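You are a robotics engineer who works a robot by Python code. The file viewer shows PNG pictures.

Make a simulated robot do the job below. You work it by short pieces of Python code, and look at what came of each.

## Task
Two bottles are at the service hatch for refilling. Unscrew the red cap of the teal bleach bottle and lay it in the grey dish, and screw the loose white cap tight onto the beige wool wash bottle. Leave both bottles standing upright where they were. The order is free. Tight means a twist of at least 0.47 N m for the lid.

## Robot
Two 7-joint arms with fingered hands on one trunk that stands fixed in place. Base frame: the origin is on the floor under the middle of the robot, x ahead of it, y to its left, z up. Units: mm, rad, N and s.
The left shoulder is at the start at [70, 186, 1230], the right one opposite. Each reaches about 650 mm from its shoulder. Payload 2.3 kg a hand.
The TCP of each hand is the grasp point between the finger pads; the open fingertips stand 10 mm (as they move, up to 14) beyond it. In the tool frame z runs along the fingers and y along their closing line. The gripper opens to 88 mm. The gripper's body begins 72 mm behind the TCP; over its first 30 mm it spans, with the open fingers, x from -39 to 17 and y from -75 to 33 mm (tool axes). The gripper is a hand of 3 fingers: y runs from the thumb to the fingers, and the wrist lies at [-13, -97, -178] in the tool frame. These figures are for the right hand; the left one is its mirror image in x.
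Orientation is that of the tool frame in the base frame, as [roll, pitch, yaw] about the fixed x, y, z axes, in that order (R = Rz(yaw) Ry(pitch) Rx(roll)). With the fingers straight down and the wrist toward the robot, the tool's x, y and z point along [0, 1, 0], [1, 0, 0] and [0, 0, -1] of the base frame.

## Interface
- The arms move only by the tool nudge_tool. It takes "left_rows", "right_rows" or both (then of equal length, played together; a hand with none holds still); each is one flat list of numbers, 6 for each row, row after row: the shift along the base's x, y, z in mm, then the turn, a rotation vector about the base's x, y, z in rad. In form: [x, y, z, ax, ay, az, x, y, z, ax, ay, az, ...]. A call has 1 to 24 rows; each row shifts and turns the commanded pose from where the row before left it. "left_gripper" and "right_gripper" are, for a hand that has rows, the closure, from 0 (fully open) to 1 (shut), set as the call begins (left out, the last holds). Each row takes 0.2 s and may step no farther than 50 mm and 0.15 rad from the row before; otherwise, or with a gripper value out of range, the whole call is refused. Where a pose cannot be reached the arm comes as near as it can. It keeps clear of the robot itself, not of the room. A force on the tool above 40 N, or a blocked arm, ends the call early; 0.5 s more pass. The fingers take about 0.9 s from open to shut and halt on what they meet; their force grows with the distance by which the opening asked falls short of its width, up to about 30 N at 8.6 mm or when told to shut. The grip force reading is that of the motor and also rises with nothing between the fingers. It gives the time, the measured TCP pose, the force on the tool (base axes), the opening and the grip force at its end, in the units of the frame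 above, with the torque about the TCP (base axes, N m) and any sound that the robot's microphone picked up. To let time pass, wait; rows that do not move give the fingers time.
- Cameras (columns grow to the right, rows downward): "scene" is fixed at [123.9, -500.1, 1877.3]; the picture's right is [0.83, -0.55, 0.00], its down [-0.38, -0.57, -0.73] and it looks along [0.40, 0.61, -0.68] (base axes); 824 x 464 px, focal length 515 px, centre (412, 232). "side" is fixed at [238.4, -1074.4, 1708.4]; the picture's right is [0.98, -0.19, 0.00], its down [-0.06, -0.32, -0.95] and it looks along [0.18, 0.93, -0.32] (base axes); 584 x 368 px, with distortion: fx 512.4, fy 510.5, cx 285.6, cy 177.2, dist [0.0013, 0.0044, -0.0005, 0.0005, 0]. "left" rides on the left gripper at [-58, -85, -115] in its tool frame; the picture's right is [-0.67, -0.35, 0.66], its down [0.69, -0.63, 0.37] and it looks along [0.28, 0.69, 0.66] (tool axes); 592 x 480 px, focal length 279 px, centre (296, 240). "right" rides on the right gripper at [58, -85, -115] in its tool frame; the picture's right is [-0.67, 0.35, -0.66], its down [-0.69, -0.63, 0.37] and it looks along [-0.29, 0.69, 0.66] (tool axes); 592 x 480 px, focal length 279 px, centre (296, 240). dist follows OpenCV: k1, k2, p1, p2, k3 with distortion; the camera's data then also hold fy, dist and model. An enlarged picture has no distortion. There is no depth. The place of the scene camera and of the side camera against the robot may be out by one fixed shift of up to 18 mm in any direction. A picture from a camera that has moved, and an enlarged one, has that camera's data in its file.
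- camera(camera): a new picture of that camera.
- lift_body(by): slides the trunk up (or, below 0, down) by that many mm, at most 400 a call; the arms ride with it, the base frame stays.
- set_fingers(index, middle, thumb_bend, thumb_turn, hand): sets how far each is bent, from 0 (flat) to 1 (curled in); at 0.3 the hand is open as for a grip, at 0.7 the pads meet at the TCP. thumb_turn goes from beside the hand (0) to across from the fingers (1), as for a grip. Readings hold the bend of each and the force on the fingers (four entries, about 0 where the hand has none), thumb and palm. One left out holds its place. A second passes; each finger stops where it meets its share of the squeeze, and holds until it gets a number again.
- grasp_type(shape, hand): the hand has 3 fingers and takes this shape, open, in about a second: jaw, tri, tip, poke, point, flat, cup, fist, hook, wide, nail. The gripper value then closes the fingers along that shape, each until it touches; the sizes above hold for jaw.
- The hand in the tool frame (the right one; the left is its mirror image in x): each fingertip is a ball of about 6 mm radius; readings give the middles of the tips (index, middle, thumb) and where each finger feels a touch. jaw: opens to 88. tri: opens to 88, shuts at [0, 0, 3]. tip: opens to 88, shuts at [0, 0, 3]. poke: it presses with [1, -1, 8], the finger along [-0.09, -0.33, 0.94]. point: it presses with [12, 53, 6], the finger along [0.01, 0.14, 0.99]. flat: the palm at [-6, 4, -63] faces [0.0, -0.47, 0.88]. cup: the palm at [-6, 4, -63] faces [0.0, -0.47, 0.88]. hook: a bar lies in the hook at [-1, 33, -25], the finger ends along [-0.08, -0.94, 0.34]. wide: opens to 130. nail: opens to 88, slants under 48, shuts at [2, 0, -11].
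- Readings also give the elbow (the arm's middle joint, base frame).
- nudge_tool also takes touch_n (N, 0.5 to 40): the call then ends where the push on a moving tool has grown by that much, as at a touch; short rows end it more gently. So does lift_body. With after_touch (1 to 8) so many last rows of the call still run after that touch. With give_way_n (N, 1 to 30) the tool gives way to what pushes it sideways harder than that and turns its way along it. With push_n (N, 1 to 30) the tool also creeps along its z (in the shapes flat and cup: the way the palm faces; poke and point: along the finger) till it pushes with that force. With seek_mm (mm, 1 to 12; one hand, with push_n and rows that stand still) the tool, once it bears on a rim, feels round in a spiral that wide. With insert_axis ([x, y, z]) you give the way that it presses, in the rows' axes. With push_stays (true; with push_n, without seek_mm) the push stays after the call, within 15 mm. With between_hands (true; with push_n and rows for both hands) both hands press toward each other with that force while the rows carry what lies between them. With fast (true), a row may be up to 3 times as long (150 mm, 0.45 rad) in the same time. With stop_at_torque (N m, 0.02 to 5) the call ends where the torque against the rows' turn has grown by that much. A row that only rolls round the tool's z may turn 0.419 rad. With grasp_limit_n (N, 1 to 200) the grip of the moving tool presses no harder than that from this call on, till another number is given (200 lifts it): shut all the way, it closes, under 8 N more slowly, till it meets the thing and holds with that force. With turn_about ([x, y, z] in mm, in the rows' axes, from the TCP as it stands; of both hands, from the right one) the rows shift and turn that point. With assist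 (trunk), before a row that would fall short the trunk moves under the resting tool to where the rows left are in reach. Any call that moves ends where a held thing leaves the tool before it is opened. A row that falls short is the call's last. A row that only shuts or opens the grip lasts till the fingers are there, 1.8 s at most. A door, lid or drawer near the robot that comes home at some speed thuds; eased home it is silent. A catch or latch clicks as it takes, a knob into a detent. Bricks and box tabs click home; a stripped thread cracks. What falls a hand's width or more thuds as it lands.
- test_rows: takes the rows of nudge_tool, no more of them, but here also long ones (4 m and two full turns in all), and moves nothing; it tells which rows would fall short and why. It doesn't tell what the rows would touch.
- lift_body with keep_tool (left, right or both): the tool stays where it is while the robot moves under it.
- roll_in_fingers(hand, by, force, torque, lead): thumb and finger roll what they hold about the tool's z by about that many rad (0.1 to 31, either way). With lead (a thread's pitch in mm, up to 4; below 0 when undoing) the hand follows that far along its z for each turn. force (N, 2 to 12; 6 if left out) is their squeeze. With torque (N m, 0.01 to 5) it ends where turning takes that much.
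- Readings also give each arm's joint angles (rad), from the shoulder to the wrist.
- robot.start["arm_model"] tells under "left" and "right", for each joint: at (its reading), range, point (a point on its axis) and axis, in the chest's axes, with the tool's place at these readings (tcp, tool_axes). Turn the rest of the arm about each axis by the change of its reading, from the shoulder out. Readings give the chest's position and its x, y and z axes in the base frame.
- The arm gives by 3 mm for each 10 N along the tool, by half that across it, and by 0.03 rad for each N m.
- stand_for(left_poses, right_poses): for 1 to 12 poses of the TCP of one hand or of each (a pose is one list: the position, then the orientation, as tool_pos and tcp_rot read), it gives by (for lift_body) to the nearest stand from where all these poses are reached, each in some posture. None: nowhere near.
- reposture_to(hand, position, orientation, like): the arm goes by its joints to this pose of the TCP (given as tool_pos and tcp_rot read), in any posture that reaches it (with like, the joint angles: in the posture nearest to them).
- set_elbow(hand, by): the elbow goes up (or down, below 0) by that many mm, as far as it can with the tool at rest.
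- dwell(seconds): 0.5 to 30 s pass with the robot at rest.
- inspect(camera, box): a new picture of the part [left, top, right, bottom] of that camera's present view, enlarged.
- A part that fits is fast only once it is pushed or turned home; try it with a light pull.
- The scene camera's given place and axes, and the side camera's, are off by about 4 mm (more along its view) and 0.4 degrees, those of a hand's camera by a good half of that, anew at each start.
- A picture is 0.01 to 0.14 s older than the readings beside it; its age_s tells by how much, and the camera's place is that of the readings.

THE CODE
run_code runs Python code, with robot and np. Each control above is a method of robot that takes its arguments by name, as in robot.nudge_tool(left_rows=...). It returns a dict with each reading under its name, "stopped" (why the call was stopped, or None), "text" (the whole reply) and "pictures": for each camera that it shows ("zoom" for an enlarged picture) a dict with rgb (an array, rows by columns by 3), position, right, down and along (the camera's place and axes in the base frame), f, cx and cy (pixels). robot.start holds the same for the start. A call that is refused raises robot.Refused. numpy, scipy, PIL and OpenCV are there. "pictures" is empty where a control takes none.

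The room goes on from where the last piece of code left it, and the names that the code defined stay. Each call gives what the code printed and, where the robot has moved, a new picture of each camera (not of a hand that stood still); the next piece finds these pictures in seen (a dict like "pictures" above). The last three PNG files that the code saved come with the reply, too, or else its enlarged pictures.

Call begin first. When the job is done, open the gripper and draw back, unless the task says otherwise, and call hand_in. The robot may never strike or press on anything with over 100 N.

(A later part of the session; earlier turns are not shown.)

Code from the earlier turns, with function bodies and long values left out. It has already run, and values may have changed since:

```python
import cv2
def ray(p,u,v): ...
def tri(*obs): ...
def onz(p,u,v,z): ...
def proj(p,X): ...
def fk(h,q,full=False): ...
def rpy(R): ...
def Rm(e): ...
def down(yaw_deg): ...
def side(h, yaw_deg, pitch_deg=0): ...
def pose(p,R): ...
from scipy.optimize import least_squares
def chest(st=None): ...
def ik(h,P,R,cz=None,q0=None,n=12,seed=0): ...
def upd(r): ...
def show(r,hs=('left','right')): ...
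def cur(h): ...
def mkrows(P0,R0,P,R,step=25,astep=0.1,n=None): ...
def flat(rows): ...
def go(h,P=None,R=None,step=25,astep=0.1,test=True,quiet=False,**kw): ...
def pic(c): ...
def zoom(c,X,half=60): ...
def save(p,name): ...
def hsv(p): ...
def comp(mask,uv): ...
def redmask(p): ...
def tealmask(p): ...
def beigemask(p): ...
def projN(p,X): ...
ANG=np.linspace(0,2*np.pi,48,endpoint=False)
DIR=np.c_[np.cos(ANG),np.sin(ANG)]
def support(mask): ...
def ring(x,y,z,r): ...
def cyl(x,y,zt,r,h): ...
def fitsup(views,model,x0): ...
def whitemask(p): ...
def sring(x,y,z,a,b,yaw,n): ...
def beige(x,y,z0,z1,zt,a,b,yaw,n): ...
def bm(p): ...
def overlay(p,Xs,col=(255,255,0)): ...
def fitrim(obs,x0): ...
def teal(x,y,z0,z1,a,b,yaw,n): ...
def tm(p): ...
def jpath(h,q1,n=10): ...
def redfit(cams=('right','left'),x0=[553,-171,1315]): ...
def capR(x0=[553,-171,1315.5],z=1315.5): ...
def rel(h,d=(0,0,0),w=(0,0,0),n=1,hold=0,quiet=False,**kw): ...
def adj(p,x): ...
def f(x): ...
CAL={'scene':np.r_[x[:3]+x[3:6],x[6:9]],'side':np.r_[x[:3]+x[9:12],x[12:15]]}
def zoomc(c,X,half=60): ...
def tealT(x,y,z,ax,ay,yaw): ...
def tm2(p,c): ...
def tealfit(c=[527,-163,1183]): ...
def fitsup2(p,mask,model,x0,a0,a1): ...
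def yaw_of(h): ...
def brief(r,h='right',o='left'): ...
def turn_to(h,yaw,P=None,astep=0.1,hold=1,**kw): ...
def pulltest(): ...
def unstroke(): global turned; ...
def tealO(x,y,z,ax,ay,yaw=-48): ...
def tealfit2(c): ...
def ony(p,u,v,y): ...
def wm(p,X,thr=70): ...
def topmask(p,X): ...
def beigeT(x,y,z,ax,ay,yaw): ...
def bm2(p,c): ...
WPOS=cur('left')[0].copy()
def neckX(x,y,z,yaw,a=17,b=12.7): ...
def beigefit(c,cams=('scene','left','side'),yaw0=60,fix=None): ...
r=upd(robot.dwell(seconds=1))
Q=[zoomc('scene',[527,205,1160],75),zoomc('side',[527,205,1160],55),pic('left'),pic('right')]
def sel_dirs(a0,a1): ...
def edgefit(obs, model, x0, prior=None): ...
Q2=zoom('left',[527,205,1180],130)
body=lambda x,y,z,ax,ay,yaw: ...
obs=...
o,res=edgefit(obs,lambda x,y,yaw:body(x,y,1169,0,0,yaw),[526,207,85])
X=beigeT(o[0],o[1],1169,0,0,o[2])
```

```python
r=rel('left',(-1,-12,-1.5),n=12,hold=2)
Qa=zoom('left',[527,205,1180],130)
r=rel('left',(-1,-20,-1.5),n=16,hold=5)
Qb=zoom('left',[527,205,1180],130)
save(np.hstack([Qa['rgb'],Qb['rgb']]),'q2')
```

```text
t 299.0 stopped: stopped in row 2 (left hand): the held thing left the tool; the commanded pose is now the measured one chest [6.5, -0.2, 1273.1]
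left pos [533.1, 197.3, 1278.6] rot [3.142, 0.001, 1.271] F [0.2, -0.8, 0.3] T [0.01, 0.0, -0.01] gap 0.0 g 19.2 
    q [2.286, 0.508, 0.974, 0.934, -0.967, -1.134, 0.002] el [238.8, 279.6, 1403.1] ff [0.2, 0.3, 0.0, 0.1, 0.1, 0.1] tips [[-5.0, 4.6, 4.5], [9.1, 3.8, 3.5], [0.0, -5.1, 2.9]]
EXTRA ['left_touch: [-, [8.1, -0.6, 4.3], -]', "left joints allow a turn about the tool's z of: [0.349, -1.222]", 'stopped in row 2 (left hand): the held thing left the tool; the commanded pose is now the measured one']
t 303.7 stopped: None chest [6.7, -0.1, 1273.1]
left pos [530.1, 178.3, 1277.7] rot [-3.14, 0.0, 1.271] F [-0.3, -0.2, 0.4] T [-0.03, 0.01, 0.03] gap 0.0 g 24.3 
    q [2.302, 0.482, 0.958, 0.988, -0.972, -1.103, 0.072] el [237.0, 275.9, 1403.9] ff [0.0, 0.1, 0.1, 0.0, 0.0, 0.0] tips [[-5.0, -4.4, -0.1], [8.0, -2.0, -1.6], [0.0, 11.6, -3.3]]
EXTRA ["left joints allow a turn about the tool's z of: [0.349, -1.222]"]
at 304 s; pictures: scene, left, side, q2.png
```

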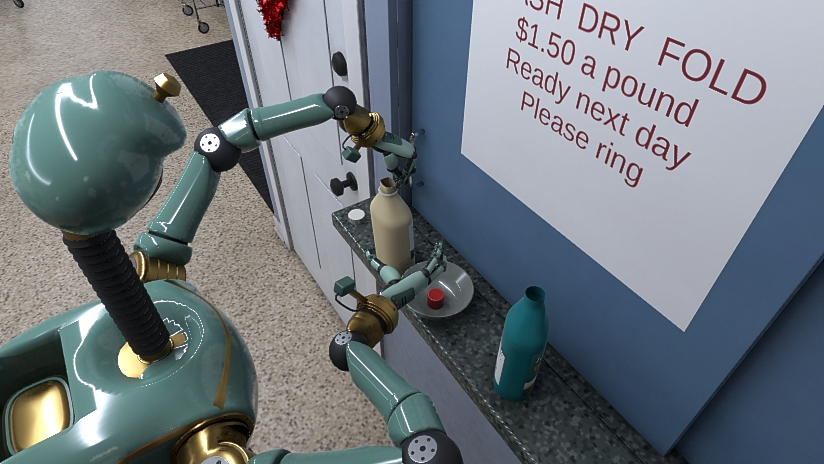

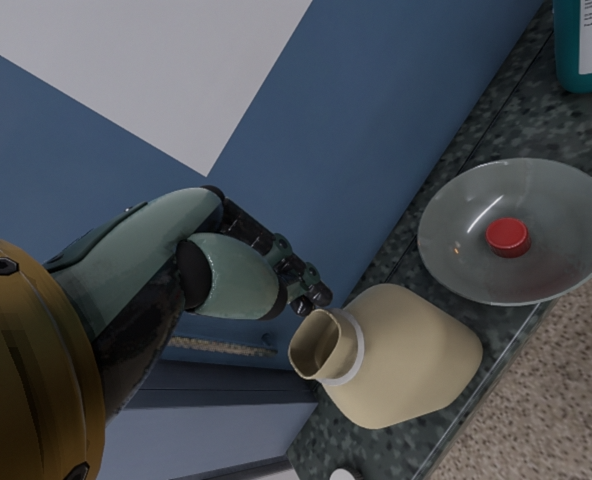

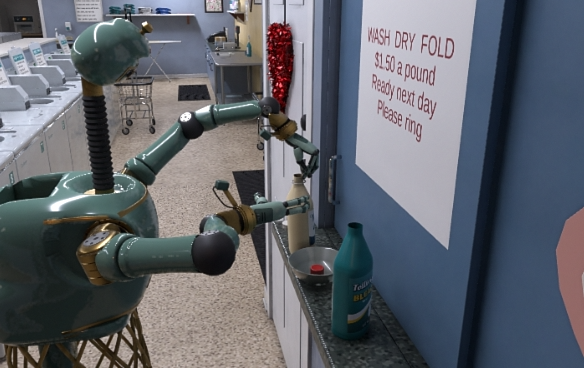

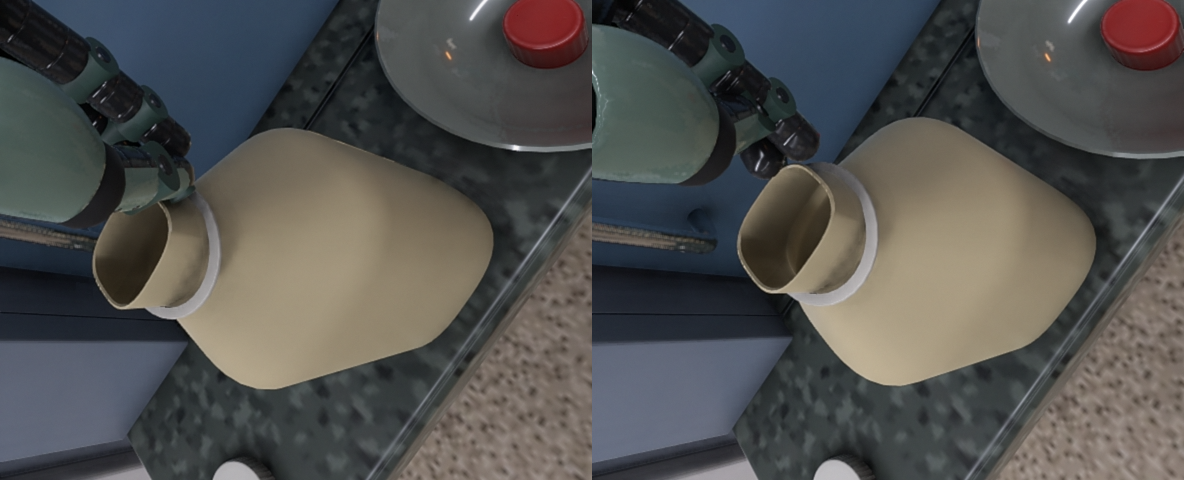

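```python
Q=[zoomc('scene',[527,205,1160],75),zoomc('side',[527,205,1160],55),zoom('left',[527,205,1180],130),zoom('right',[527,205,1180],130)]
save(Q[0],'q0');save(Q[1],'q1');save(np.hstack([Q[2]['rgb'],Q[3]['rgb']]),'q2')
```

```text
at 304 s; pictures: q0.png, q1.png, q2.png
```

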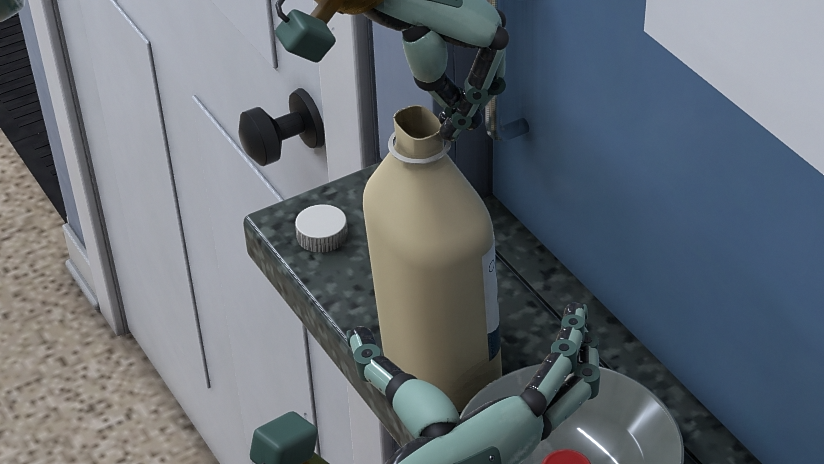

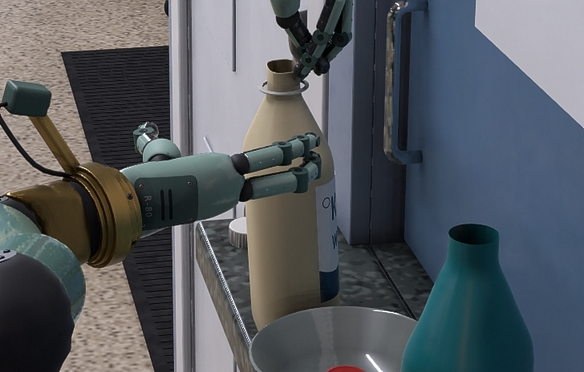

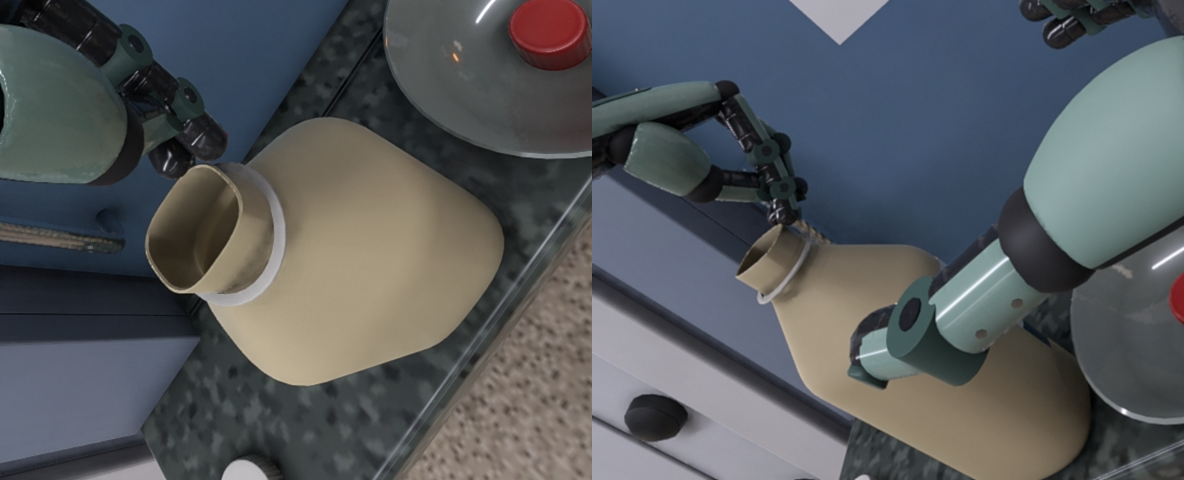

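```python
print('neck',tri((Q[0],417,122),(Q[1],282,66),(Q[2],193,229),(Q[3],167,251)))
obs=[(Q[0],[(364,208),(371,270),(379,325),(495,245),(499,300),(501,360)]),
     (Q[1],[(246,210),(249,260),(253,308),(335,180),(338,240),(339,295)]),
     (Q[2],[(330,117),(380,140),(440,178),(485,208),(504,245),(485,297),(440,344),(370,368),(302,385)]),
     (Q[3],[(215,388),(300,437),(370,475),(498,405),(487,360),(460,468)])]
o,res=edgefit(obs,body,[522,195,1170,0,0,88]);print(o.tolist(),res)
X=beigeT(*o);print('base',X[:72].mean(0),'minx',X[:72,0].min(),'neck',X[-72:].mean(0))
```

```text
neck (array([ 510.5,  195. , 1277.5]), [0.9, 0.5, 1.8, 1.1])
[518.1, 195.8, 1172.3, -0.7, -2.9, 90.4] [ 1.1  0.1  0.4 -1.  -1.4 -0.2 -0.   0.2  1.3  1.1  0.5  1.3 -0.1  0.
  1.4  1.3 -0.3 -1.9 -0.9 -1.3 -0.9  0.2  0.7 -0.1 -1.5 -2.1  4.9]
base [ 524.17100175  194.33458578 1052.46262896] minx 492.6121704514558 neck [ 512.81316931  197.07613155 1276.65837728]
at 304 s; pictures: none, as the robot has not moved
```

```python
r=rel('left',(14,-7,0),n=14,hold=2,quiet=True)
r=rel('left',(4,-12,0),n=8,hold=6)
Q=[zoomc('scene',[527,205,1160],75),zoomc('side',[527,205,1160],55),zoom('left',[527,205,1180],130),zoom('right',[527,205,1180],130)]
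save(Q[0],'q0');save(Q[1],'q1');save(np.hstack([Q[2]['rgb'],Q[3]['rgb']]),'q2')
```

```text
t 311.6 stopped: None chest [6.8, -0.4, 1273.1]
left pos [549.6, 159.6, 1277.1] rot [-3.14, 0.001, 1.271] F [-0.2, 0.3, 0.8] T [0.01, 0.02, -0.04] gap 0.0 g 25.9 
    q [2.222, 0.349, 0.981, 0.778, -0.93, -1.14, 0.017] el [255.4, 247.5, 1398.2] ff [0.0, 0.1, 0.0, 0.1, 0.0, 0.0] tips [[-5.3, -2.8, 1.9], [8.2, -5.6, -1.3], [1.0, 10.8, -2.8]]
EXTRA ["left joints allow a turn about the tool's z of: [0.175, -1.047]"]
at 312 s; pictures: scene, left, side, q0.png, q1.png, q2.png
```

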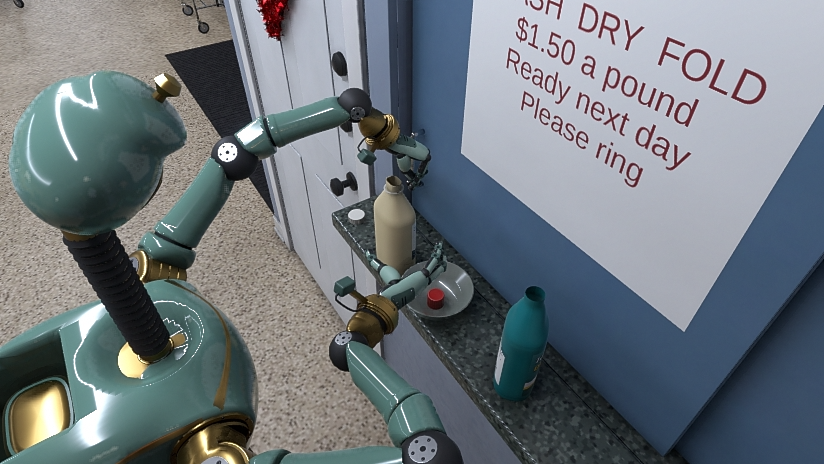

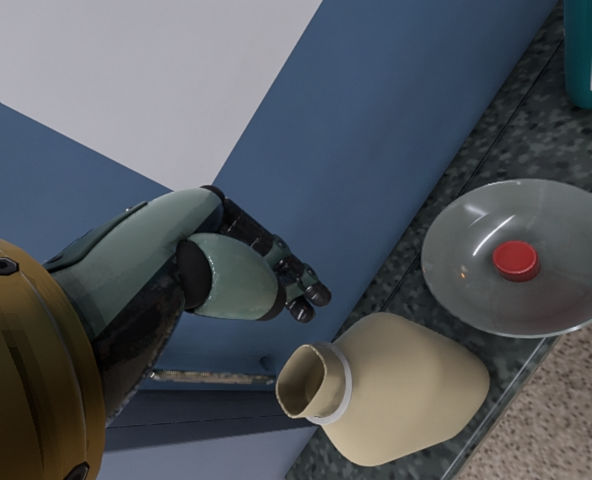

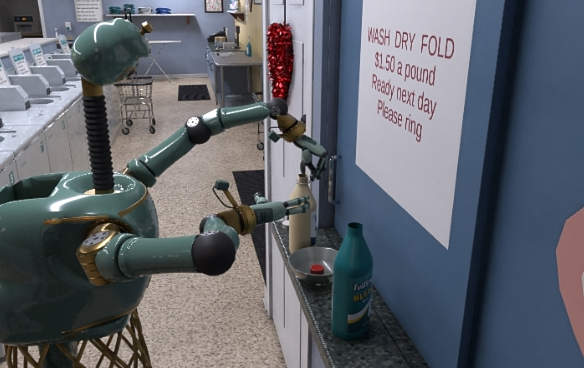

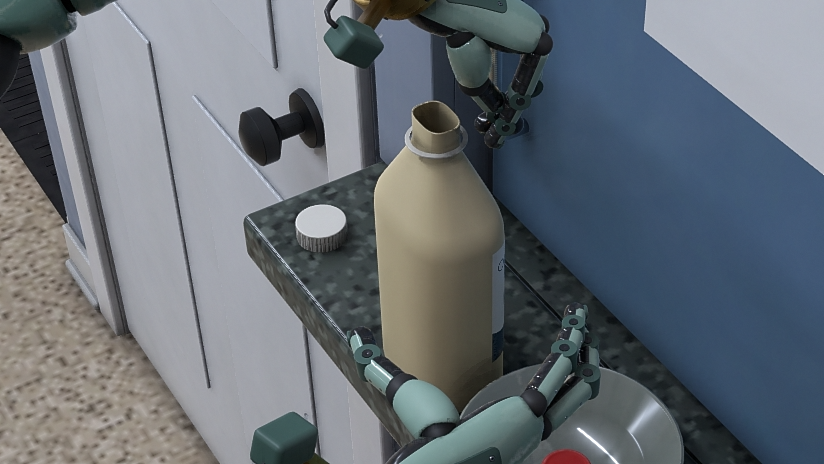

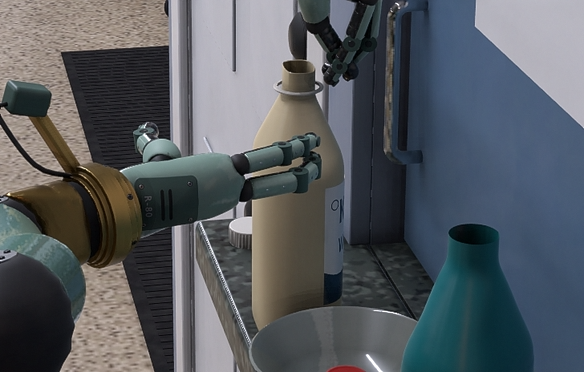

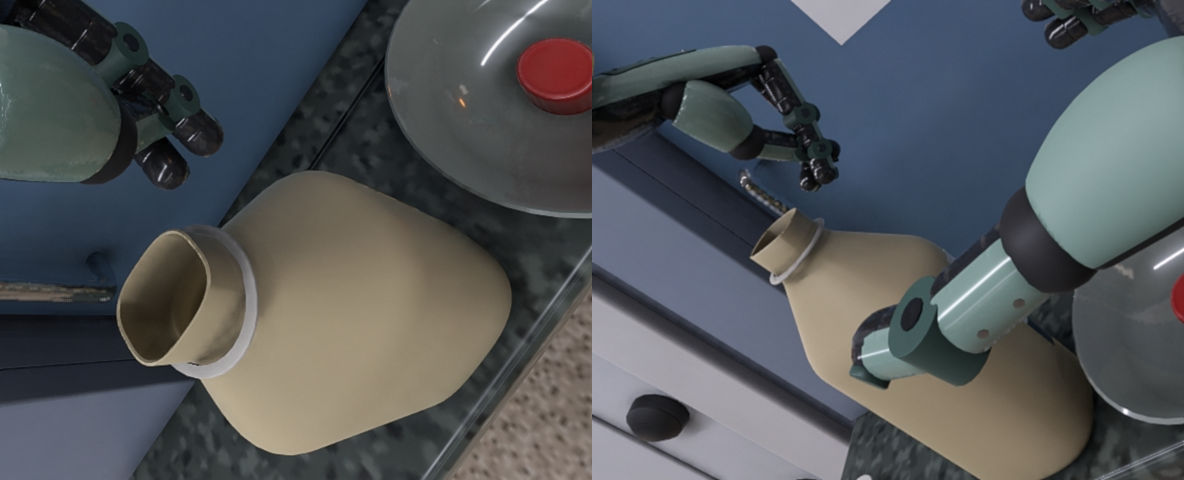

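```python
print('neck',tri((Q[0],435,117),(Q[1],298,66),(Q[2],163,297),(Q[3],182,234)))
obs=[(Q[0],[(374,203),(379,270),(383,325),(505,238),(504,300),(503,360)]),
     (Q[1],[(253,210),(253,260),(254,308),(344,180),(343,240),(341,295)]),
     (Q[2],[(320,171),(370,188),(440,223),(490,257),(511,297),(490,352),(448,402),(370,435),(290,454)]),
     (Q[3],[(230,380),(300,430),(370,472),(501,402),(490,357)])]
o,res=edgefit(obs,body,[526,195,1170,0,0,92]);print(o.tolist(),res)
o,res=edgefit(obs,lambda x,y,yaw:body(x,y,1169,0,0,yaw),[526,195,92]);print(o,res)
BN=o
r=rel('left',(0,0,25),n=4,quiet=True)
go('left',[470,270,1345],down(0),step=15,left_gripper=0.33,grasp_limit_n=200)
for yaw in (80,85,90,94):
    for cz in (1277,1240):
        print(yaw,cz,ik('right',[BN[0],BN[1],1165],side('right',yaw),cz=cz,q0=[1.4,-0.1,1.3,1.0,-0.5,0.4,0.4])[0])
```

```text
neck (array([ 522.8,  192.9, 1277.2]), [0.6, 0.7, 0.8, 0.6])
[523.0, 192.6, 1169.4, 1.0, -1.0, 90.9] [ 1.2  1.3  1.2 -1.1 -0.6 -0.   1.4  0.8  1.1  0.2  0.7  2.1  0.2 -0.2
  0.1  0.3 -0.1  0.1 -0.6 -0.3  0.1 -0.6 -2.9 -2.1 -0.  -3.2]
[524.6 194.2  91.3] [ 0.5  1.   1.3 -0.5 -0.3 -0.1  0.5  0.6  1.5  1.7  1.5  2.2 -0.7 -1.9
  0.2  0.7  0.4  0.7  0.1 -1.4  0.2 -1.1 -3.3 -1.9  0.  -3.3]
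t 319.2 stopped: None chest [5.2, 2.9, 1276.2]
left pos [471.2, 270.6, 1344.7] rot [3.137, 0.001, 1.569] F [-0.3, -0.3, -0.7] T [-0.02, 0.04, 0.01] gap 60.7 g 0.2 
    q [2.627, 0.674, 0.843, 1.115, -1.07, -1.316, 0.26] el [174.9, 313.4, 1433.0] ff [0.0, 0.0, 0.1, 0.0, 0.0, 0.0] tips [[-5.5, 34.7, 3.0], [8.9, 34.7, 3.5], [0.4, -36.1, 2.7]]
EXTRA ["left joints allow a turn about the tool's z of: [0.524, -1.222]"]
80 1277 (np.float64(0.0), np.float64(0.29), array([ 1.28, -0.11,  1.43,  0.95, -0.77,  0.43,  0.64]), array([ 286., -136., 1209.]), array([ 398.,   36., 1152.]))
80 1240 (np.float64(0.0), np.float64(0.33), array([ 1.4 , -0.07,  1.42,  1.06, -0.53,  0.45,  0.48]), array([ 295., -144., 1197.]), array([ 398.,   36., 1152.]))
85 1277 (np.float64(0.0), np.float64(0.29), array([ 1.29, -0.11,  1.42,  0.87, -1.1 ,  0.32,  0.98]), array([ 287., -136., 1211.]), array([ 413.,   26., 1152.]))
85 1240 (np.float64(0.0), np.float64(0.34), array([ 1.33, -0.06,  1.55,  0.99, -0.72,  0.27,  0.53]), array([ 292., -147., 1185.]), array([ 413.,   26., 1152.]))
90 1277 (np.float64(0.0), np.float64(0.22), array([ 1.43, -0.18,  1.05,  0.75, -1.34,  0.43,  1.62]), array([ 290., -123., 1235.]), array([ 428.,   16., 1152.]))
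90 1240 (np.float64(0.0), np.float64(0.31), array([ 1.44, -0.09,  1.33,  0.89, -1.3 ,  0.26,  1.35]), array([ 295., -141., 1205.]), array([ 428.,   16., 1152.]))
94 1277 (np.float64(0.0), np.float64(0.14), array([ 1.46, -0.26,  0.82,  0.59, -1.49,  0.53,  2.01]), array([ 286., -108., 1237.]), array([ 440.,   10., 1152.]))
94 1240 (np.float64(0.0), np.float64(0.23), array([ 1.56, -0.17,  1.  ,  0.77, -1.5 ,  0.42,  1.89]), array([ 294., -126., 1224.]), array([ 440.,   10., 1152.]))
at 319 s; pictures: scene, left, side
```

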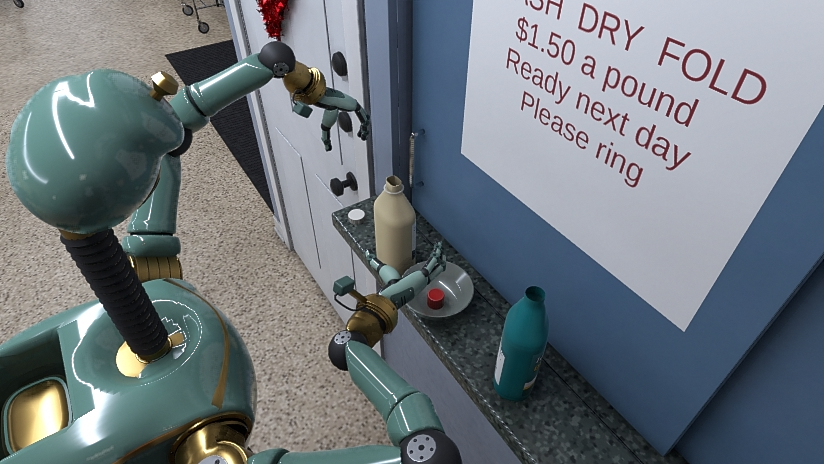

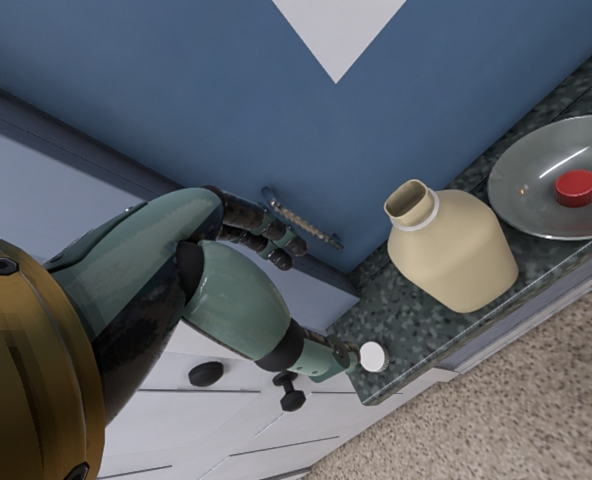

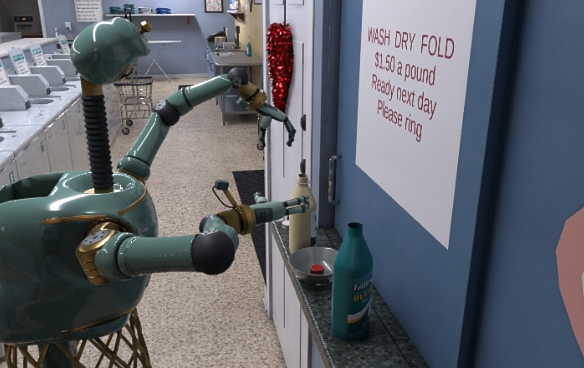

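```python
BC=np.array([524.5,193.5,1170]);Rg=side('right',87)
go('right',BC-82*Rg[:,2],Rg,step=12,touch_n=3)
X=beigeT(524.2,193.5,1170,0,0,91)
save(np.hstack([overlay(p,[X],(255,0,0)) for p in (pic('right'),pic('left'))]),'s2')
```

```text
t 327.0 stopped: None chest [6.7, 2.7, 1275.1]
right pos [520.0, 111.8, 1168.7] rot [-1.985, -1.566, 0.361] F [0.4, -0.2, 0.4] T [-0.02, 0.02, 0.02] gap 100.8 g 0.0 
    q [1.271, 0.29, 1.52, 1.302, -1.1, 0.271, 0.871] el [286.1, -227.2, 1209.1] ff [0.0, 0.0, 0.0, 0.0, 0.0, 0.0] tips [[5.0, 56.0, -1.2], [-8.0, 56.7, -0.5], [-0.4, -56.7, -2.7]]
EXTRA ["right joints allow a turn about the tool's z of: [1.396, 0.0]"]
at 327 s; pictures: scene, right, side, s2.png
```

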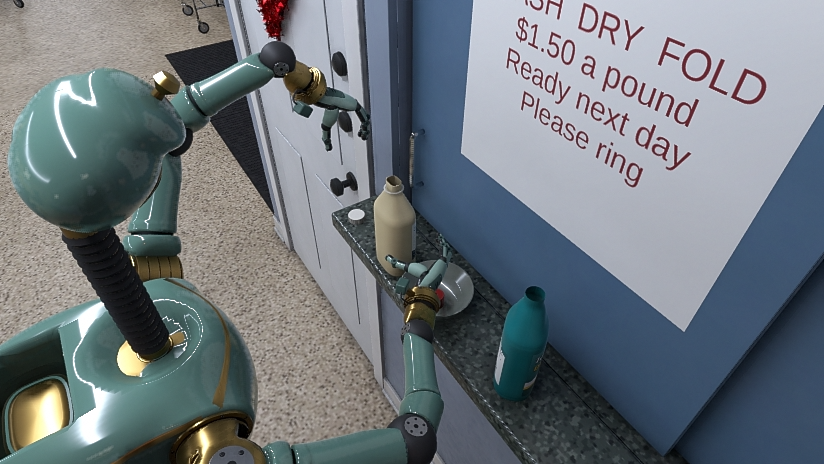

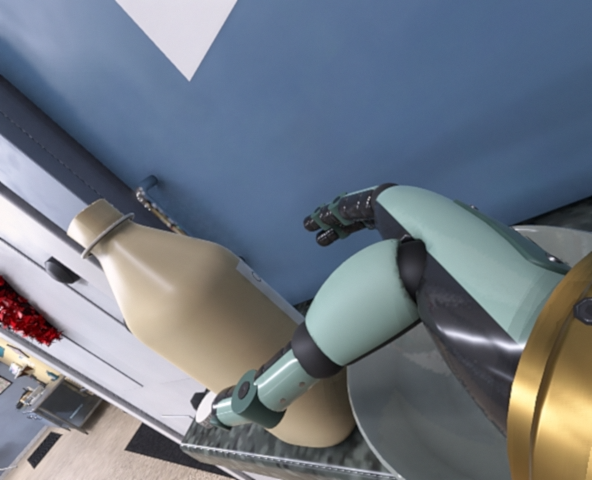

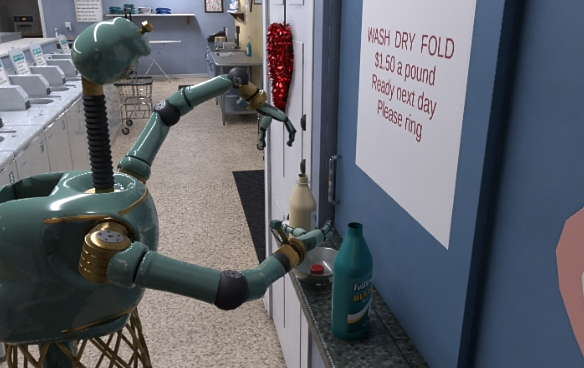

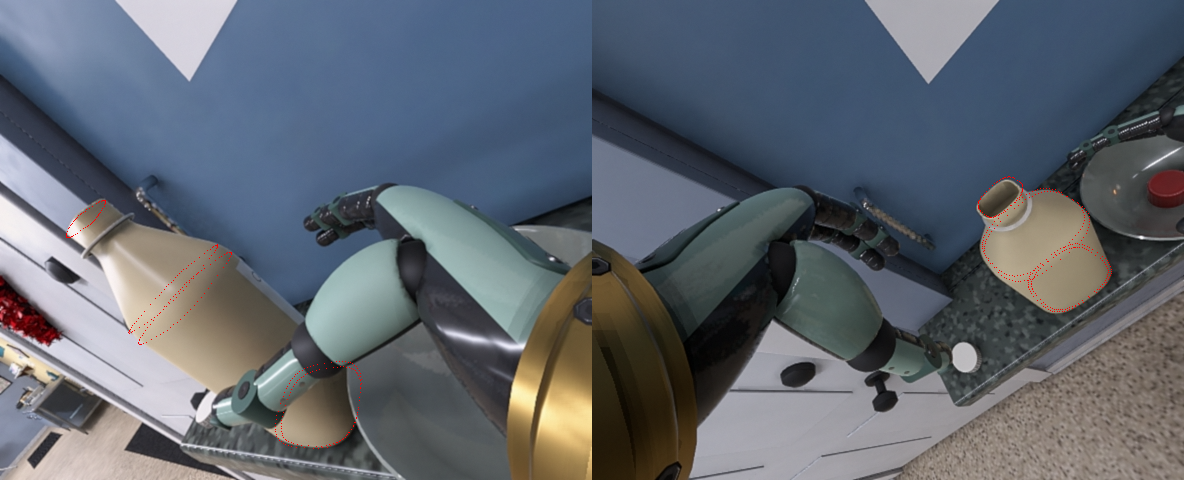

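```python
Rg=side('right',88)
r=go('right',BC+[0,-3,0],Rg,step=6,touch_n=2.5)
def leftfit(c,yaw):
    p=pic('left');m=beigemask(p);mm=comp(m,proj(p,np.array(c)+[0,0,50]))|comp(m,proj(p,np.array(c)+[0,0,97]))
    save(overlay(p,[beigeT(*c,0,0,yaw)],(255,0,0)),'lf')
leftfit([524.2,193.5,1170],91)
N1=zoom('left',[524,193,1265],45);save(overlay(N1,[neckX(523.5,193.2,1276,91)],(255,0,0)),'n1')
```

```text
t 330.6 stopped: None chest [5.6, 3.6, 1273.3]
right pos [526.1, 191.9, 1169.9] rot [-1.079, -1.569, -0.527] F [-0.5, -1.0, 0.3] T [0.01, 0.02, 0.0] gap 100.8 g 0.0 
    q [1.206, -0.07, 1.676, 0.904, -1.34, 0.159, 0.979] el [280.5, -149.0, 1192.6] ff [0.0, 0.0, 0.0, 0.1, 0.1, 0.1] tips [[5.0, 56.0, -1.2], [-8.0, 56.7, -0.5], [-0.4, -56.7, -2.7]]
EXTRA ["right joints allow a turn about the tool's z of: [0.0, 0.0]"]
at 331 s; pictures: scene, right, side, lf.png, n1.png
```

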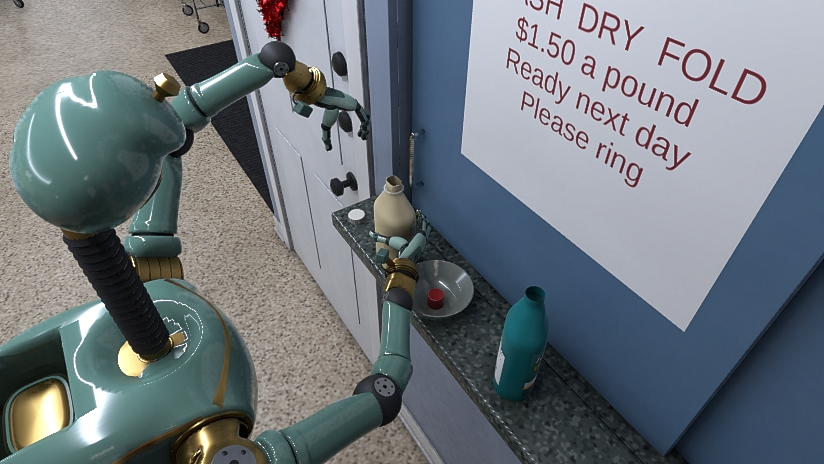

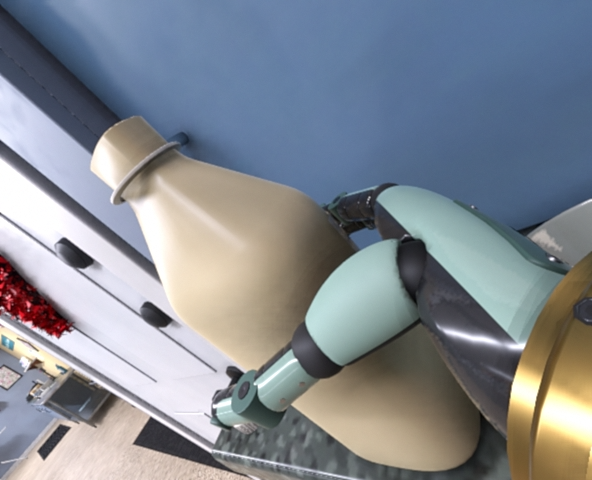

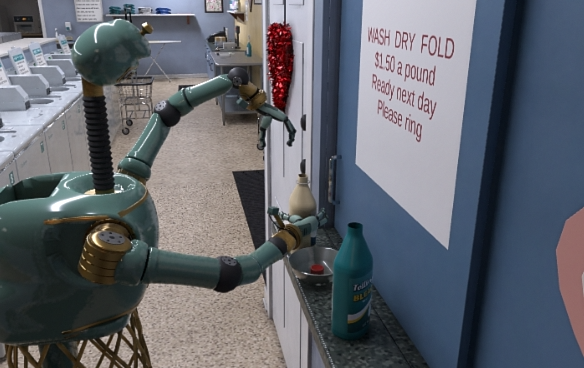

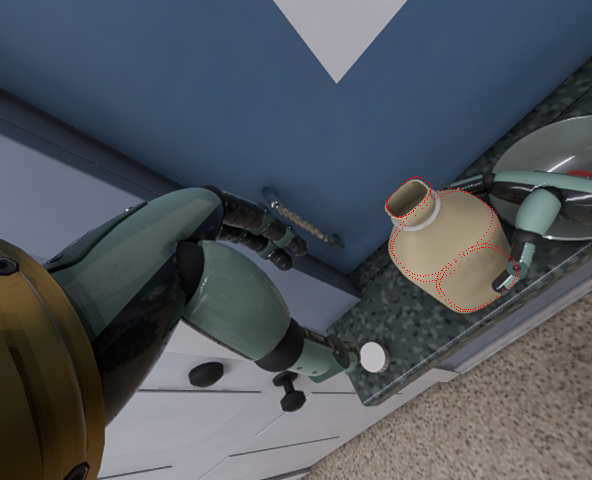

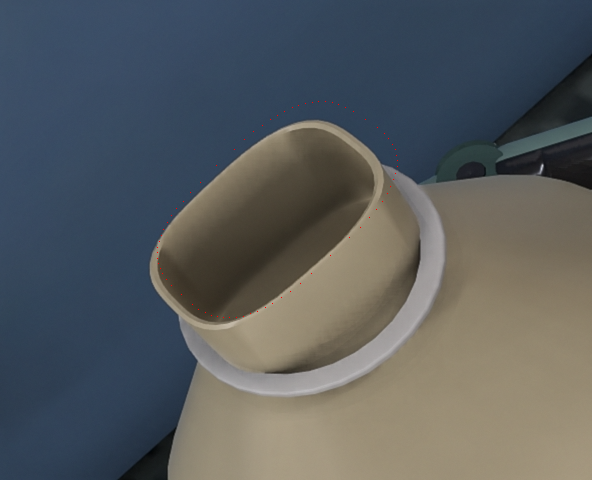

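```python
def neckfit(x0,yaw):
    # white ring and neck rim in three cameras, shown for checking
    P=[zoom('left',x0,40),zoomc('scene',x0,20),zoomc('side',x0,16),zoom('right',x0,70)]
    ims=[cv2.resize(overlay(p,[neckX(*x0,yaw,16.3,12),ring(x0[0],x0[1],x0[2]-17,20)],(255,0,0)),None,fx=1,fy=1) for p in P]
    ims=[np.pad(i,((0,480-i.shape[0]),(0,max(0,592-i.shape[1])),(0,0)))[:,max(0,(i.shape[1]-592)//2):][:,:592] for i in ims]
    save(np.vstack([np.hstack(ims[:2]),np.hstack(ims[2:])]),'nf');return P
r=rel('right',n=3,right_gripper=0.33,grasp_limit_n=5)
r=rel('right',n=10,right_gripper=1,grasp_limit_n=5)
NP=neckfit([523.5,193.2,1276],91)
```

```text
t 332.1 stopped: None chest [5.7, 3.4, 1273.3]
right pos [526.3, 191.6, 1169.9] rot [-0.305, -1.569, -1.301] F [1.1, -0.4, 0.6] T [-0.03, 0.0, 0.0] gap 81.9 g 0.0 
    q [1.206, -0.072, 1.674, 0.904, -1.339, 0.159, 0.977] el [284.7, -145.8, 1192.3] ff [0.2, 0.0, 0.0, 0.0, 0.0, 0.0] tips [[5.1, 49.2, 2.8], [-9.4, 49.7, 4.2], [0.3, -50.3, 0.5]]
EXTRA ["right joints allow a turn about the tool's z of: [0.0, 0.0]"]
t 335.0 stopped: None chest [5.5, 3.2, 1273.3]
right pos [526.2, 191.6, 1169.9] rot [-0.958, -1.568, -0.648] F [0.3, 0.1, 0.0] T [0.03, 0.01, -0.01] gap 64.8 g 5.1 
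    q [1.206, -0.072, 1.674, 0.902, -1.339, 0.159, 0.977] el [284.3, -144.2, 1193.0] ff [3.5, 1.1, 0.1, 0.1, 4.7, 0.0] tips [[5.5, 40.0, 4.1], [-8.5, 40.1, 2.6], [-0.6, -37.0, 3.4]]
EXTRA ['right_touch: [[5.0, 36.3, 3.8], [-9.1, 35.9, 2.9], [-0.7, -32.8, 2.7]]', "right joints allow a turn about the tool's z of: [0.0, 0.0]"]
at 335 s; pictures: scene, right, side, nf.png
```

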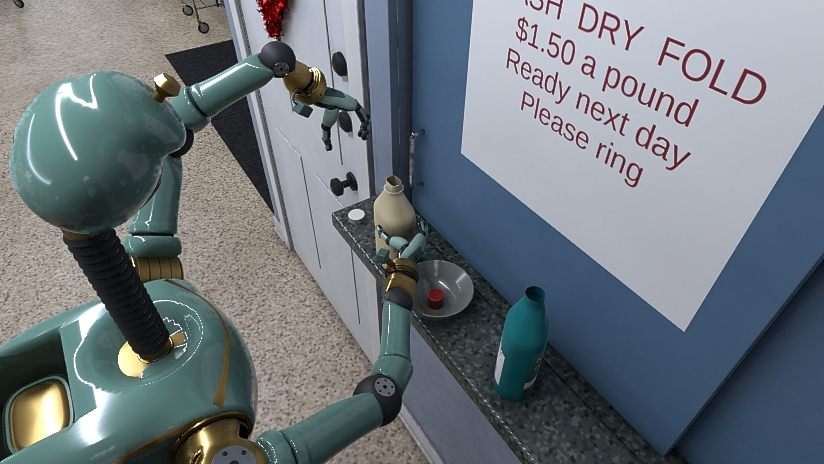

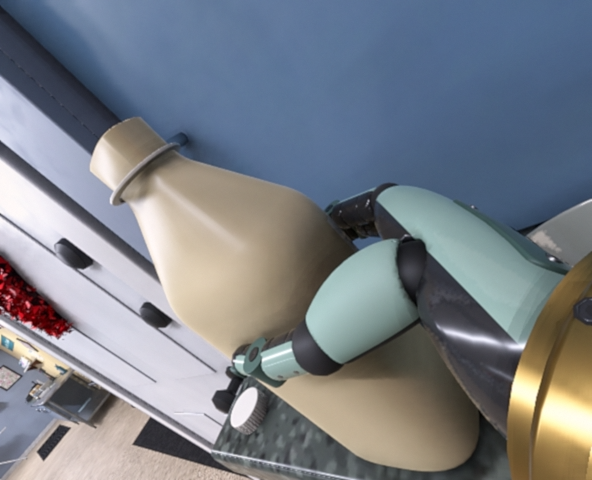

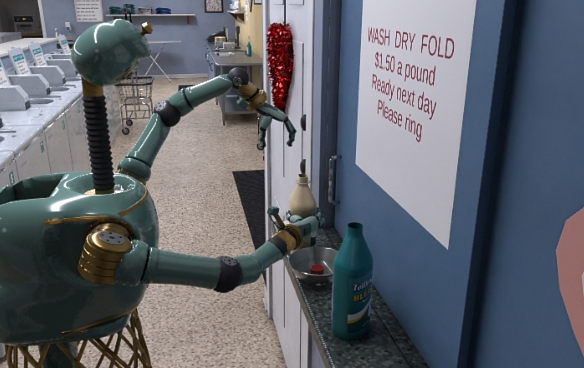

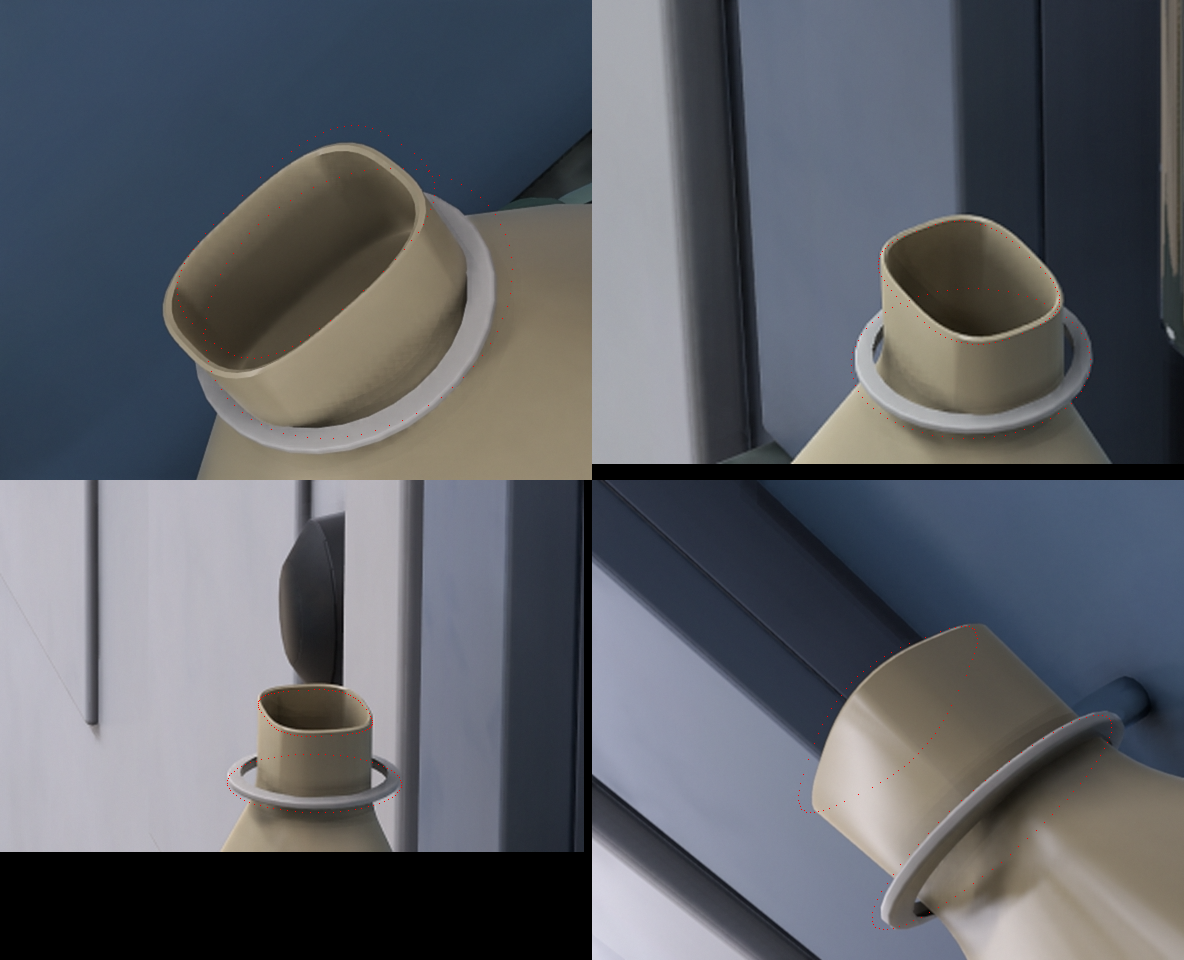

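```python
r=rel('right',n=10,right_gripper=1,grasp_limit_n=200)
go('left',[470,365,1290],down(0),step=20,quiet=True)
go('left',[490,365,1160],down(0),step=20,quiet=True)
go('left',[518,362,1092],down(0),step=12,touch_n=3)
W4=zoom('left',[524,361,1062],70)
print(WPOS,fitsup([(W4,support(topmask(W4,[524,361,1064])))],lambda x,y,r:ring(x,y,1064.5,r),[524,361,19]))
```

```text
t 337.2 stopped: None chest [5.5, 3.1, 1273.2]
right pos [526.1, 191.5, 1169.8] rot [-0.799, -1.567, -0.805] F [-1.1, -0.4, 0.2] T [-0.01, 0.03, -0.01] gap 54.3 g 30.1 
    q [1.206, -0.072, 1.674, 0.904, -1.339, 0.159, 0.977] el [284.3, -144.2, 1193.0] ff [20.5, 9.5, 0.1, 0.0, 30.6, 0.1] tips [[5.5, 38.9, 4.0], [-8.9, 39.2, 3.2], [0.8, -35.7, 2.8]]
EXTRA ['right_touch: [[4.9, 36.3, 4.1], [-9.1, 35.4, 4.2], [-0.2, -32.4, 2.9]]', "right joints allow a turn about the tool's z of: [0.0, 0.0]"]
t 344.7 stopped: None chest [6.6, 3.5, 1274.8]
left pos [518.1, 363.5, 1092.2] rot [3.139, -0.001, 1.568] F [0.5, -0.8, 0.2] T [-0.01, 0.01, -0.04] gap 60.7 g 0.2 
    q [2.054, 0.942, 0.7, 1.189, -1.173, -0.613, 0.08] el [207.9, 360.3, 1326.0] ff [0.0, 0.0, 0.0, 0.0, 0.1, 0.0] tips [[-5.5, 34.7, 3.0], [8.9, 34.7, 3.5], [0.4, -36.1, 2.7]]
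EXTRA ['right_touch: [[4.0, 36.8, 2.7], [-8.8, 34.6, 3.8], [0.2, -33.0, 2.7]]', "left joints allow a turn about the tool's z of: [0.524, -1.571]"]
[ 526.2  360.5 1058.1] (array([519. , 366.2,  19.1]), array([0.47]))
at 345 s; pictures: scene, right, left, side, 457_zoom.png
```

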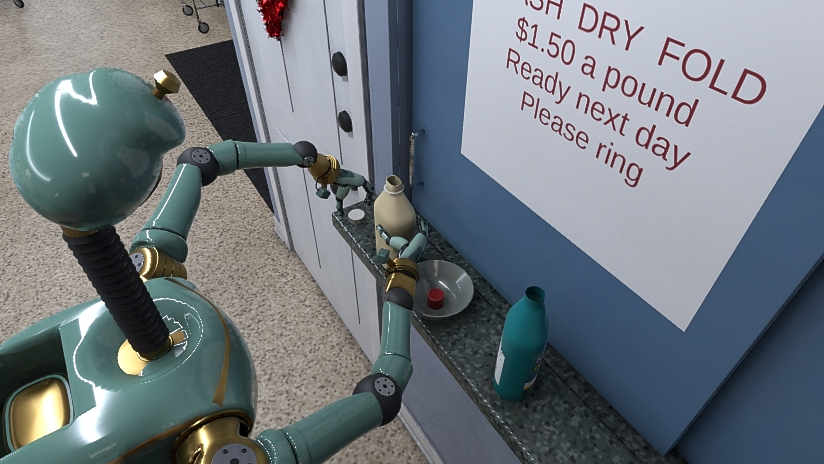

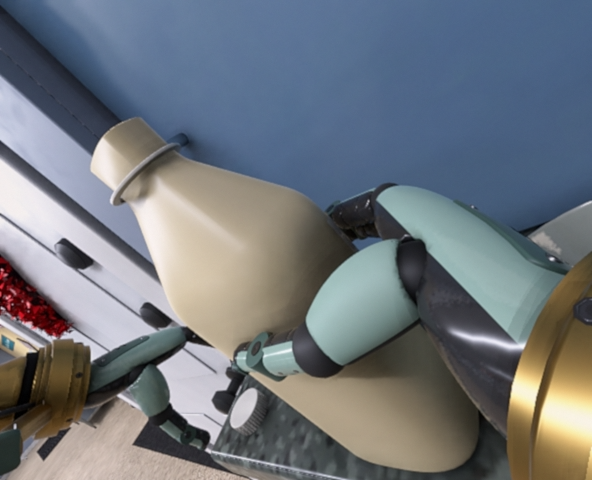

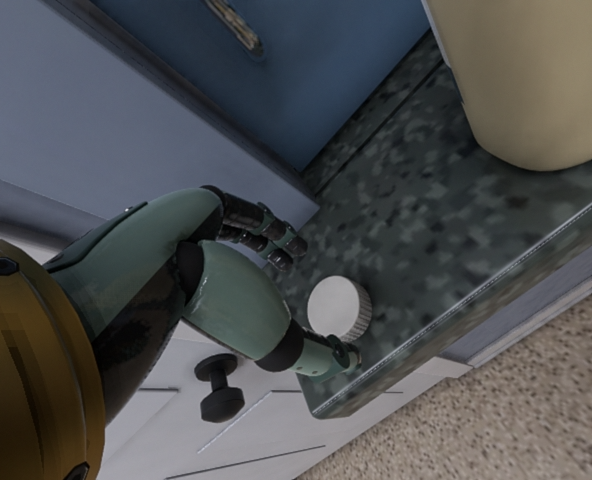

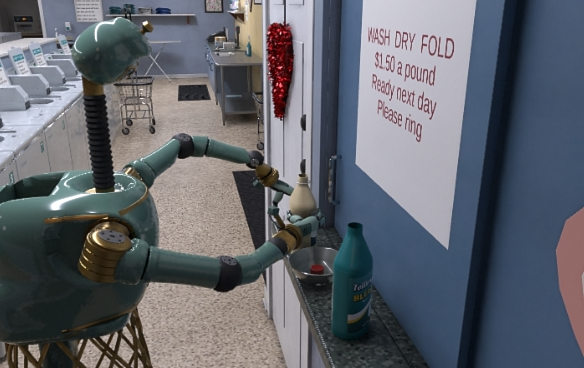

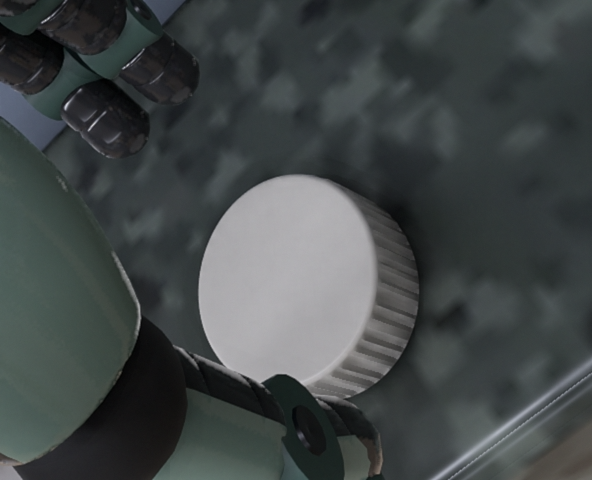

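```python
go('left',[520,364.5,1078],down(0),step=8,quiet=True)
r=go('left',[520,364.5,1059.5],down(0),step=3,touch_n=3)
r=rel('left',n=8,left_gripper=1,grasp_limit_n=5)
r=rel('left',n=5,left_gripper=1,grasp_limit_n=12)
G0=zoom('left',cur('left')[0],55)
r=rel('left',(-5,0,40),n=5)
go('left',[480,360,1200],down(0),step=20,quiet=True)
go('left',[470,290,1320],down(0),step=20)
G1=zoom('left',cur('left')[0],55)
save(np.hstack([G0['rgb'],G1['rgb']]),'g01')
G3=zoomc('side',cur('left')[0],16);save(G3,'g3')
```

```text
t 347.4 stopped: None chest [6.6, 3.7, 1274.8]
left pos [519.2, 363.9, 1059.6] rot [-3.14, 0.006, 1.565] F [0.3, 0.6, 0.9] T [-0.02, 0.03, 0.01] gap 60.7 g 0.0 
    q [1.941, 0.925, 0.705, 1.148, -1.136, -0.524, 0.047] el [217.2, 359.8, 1310.9] ff [0.0, 0.1, 0.1, 0.1, 0.1, 0.0] tips [[-5.5, 34.7, 3.0], [8.9, 34.7, 3.5], [0.4, -36.1, 2.7]]
EXTRA ['right_touch: [[5.7, 35.6, 3.6], [-9.4, 36.0, 2.6], [-0.6, -33.4, 2.3]]', "left joints allow a turn about the tool's z of: [0.524, 0.0]"]
t 350.2 stopped: None chest [8.3, 4.0, 1275.2]
left pos [519.3, 363.8, 1059.9] rot [-3.14, 0.006, 1.565] F [0.3, -0.1, 0.9] T [0.04, -0.05, -0.01] gap 31.2 g 4.5 
    q [1.941, 0.927, 0.705, 1.15, -1.138, -0.524, 0.047] el [215.4, 361.2, 1313.1] ff [1.9, 2.8, 0.1, 0.0, 4.4, 0.0] tips [[-5.3, 16.0, 3.9], [9.1, 17.8, 2.9], [-0.2, -27.8, 3.1]]
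EXTRA ['left_touch: [[-2.3, 12.5, 2.7], [8.2, 14.1, 3.2], [1.2, -24.9, 1.9]]', 'right_touch: [[4.9, 35.9, 2.6], [-8.5, 36.1, 4.7], [0.2, -33.0, 3.4]]', "left joints allow a turn about the tool's z of: [0.524, 0.0]"]
t 351.3 stopped: None chest [8.2, 4.0, 1275.2]
left pos [519.3, 364.0, 1059.9] rot [-3.14, 0.004, 1.565] F [0.1, -0.1, -0.6] T [0.04, 0.01, 0.02] gap 29.2 g 9.9 
    q [1.943, 0.927, 0.705, 1.15, -1.138, -0.524, 0.049] el [215.4, 361.2, 1313.1] ff [4.3, 5.6, 0.0, 0.0, 9.8, 0.1] tips [[-4.7, 15.3, 2.9], [9.0, 17.9, 4.8], [-0.6, -27.6, 2.0]]
EXTRA ['left_touch: [[-3.5, 12.2, 2.8], [8.4, 13.8, 2.7], [0.9, -24.1, 1.9]]', 'right_touch: [[5.3, 35.8, 2.7], [-8.6, 36.6, 3.7], [-0.1, -32.5, 3.6]]', "left joints allow a turn about the tool's z of: [0.524, 0.0]"]
t 352.8 stopped: None chest [7.4, 4.2, 1271.0]
left pos [514.0, 365.0, 1099.5] rot [-3.14, 0.004, 1.567] F [-0.5, -0.5, -0.3] T [0.01, 0.02, -0.01] gap 29.3 g 10.0 
    q [2.096, 0.96, 0.7, 1.208, -1.182, -0.649, 0.082] el [202.9, 365.3, 1329.8] ff [4.3, 5.5, 0.1, 0.0, 9.7, 0.0] tips [[-4.7, 15.3, 2.9], [9.0, 17.9, 4.8], [0.5, -27.2, 3.2]]
EXTRA ['left_touch: [[-3.4, 12.8, 3.4], [8.1, 14.7, 3.3], [1.2, -24.5, 2.3]]', 'right_touch: [[5.3, 36.4, 3.4], [-8.5, 35.9, 4.5], [0.7, -32.1, 3.1]]', "left joints allow a turn about the tool's z of: [0.524, -1.571]"]
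t 357.1 stopped: None chest [6.5, 2.9, 1274.4]
left pos [471.6, 290.7, 1320.3] rot [-3.14, -0.001, 1.573] F [0.3, 0.5, 0.8] T [0.0, 0.02, -0.02] gap 28.6 g 12.3 
    q [2.632, 0.744, 0.787, 1.19, -1.091, -1.255, 0.246] el [173.1, 331.0, 1423.0] ff [4.4, 7.2, 0.1, 0.1, 11.2, 0.0] tips [[-4.7, 15.3, 2.9], [9.4, 18.1, 2.6], [0.3, -27.3, 3.0]]
EXTRA ['left_touch: [[-3.2, 11.8, 3.2], [8.8, 15.7, 3.0], [1.7, -24.0, 1.9]]', 'right_touch: [[4.8, 36.3, 3.3], [-10.5, 34.2, 3.9], [0.4, -33.5, 2.7]]', "left joints allow a turn about the tool's z of: [0.698, -1.396]"]
at 357 s; pictures: scene, left, side, g01.png, g3.png
```

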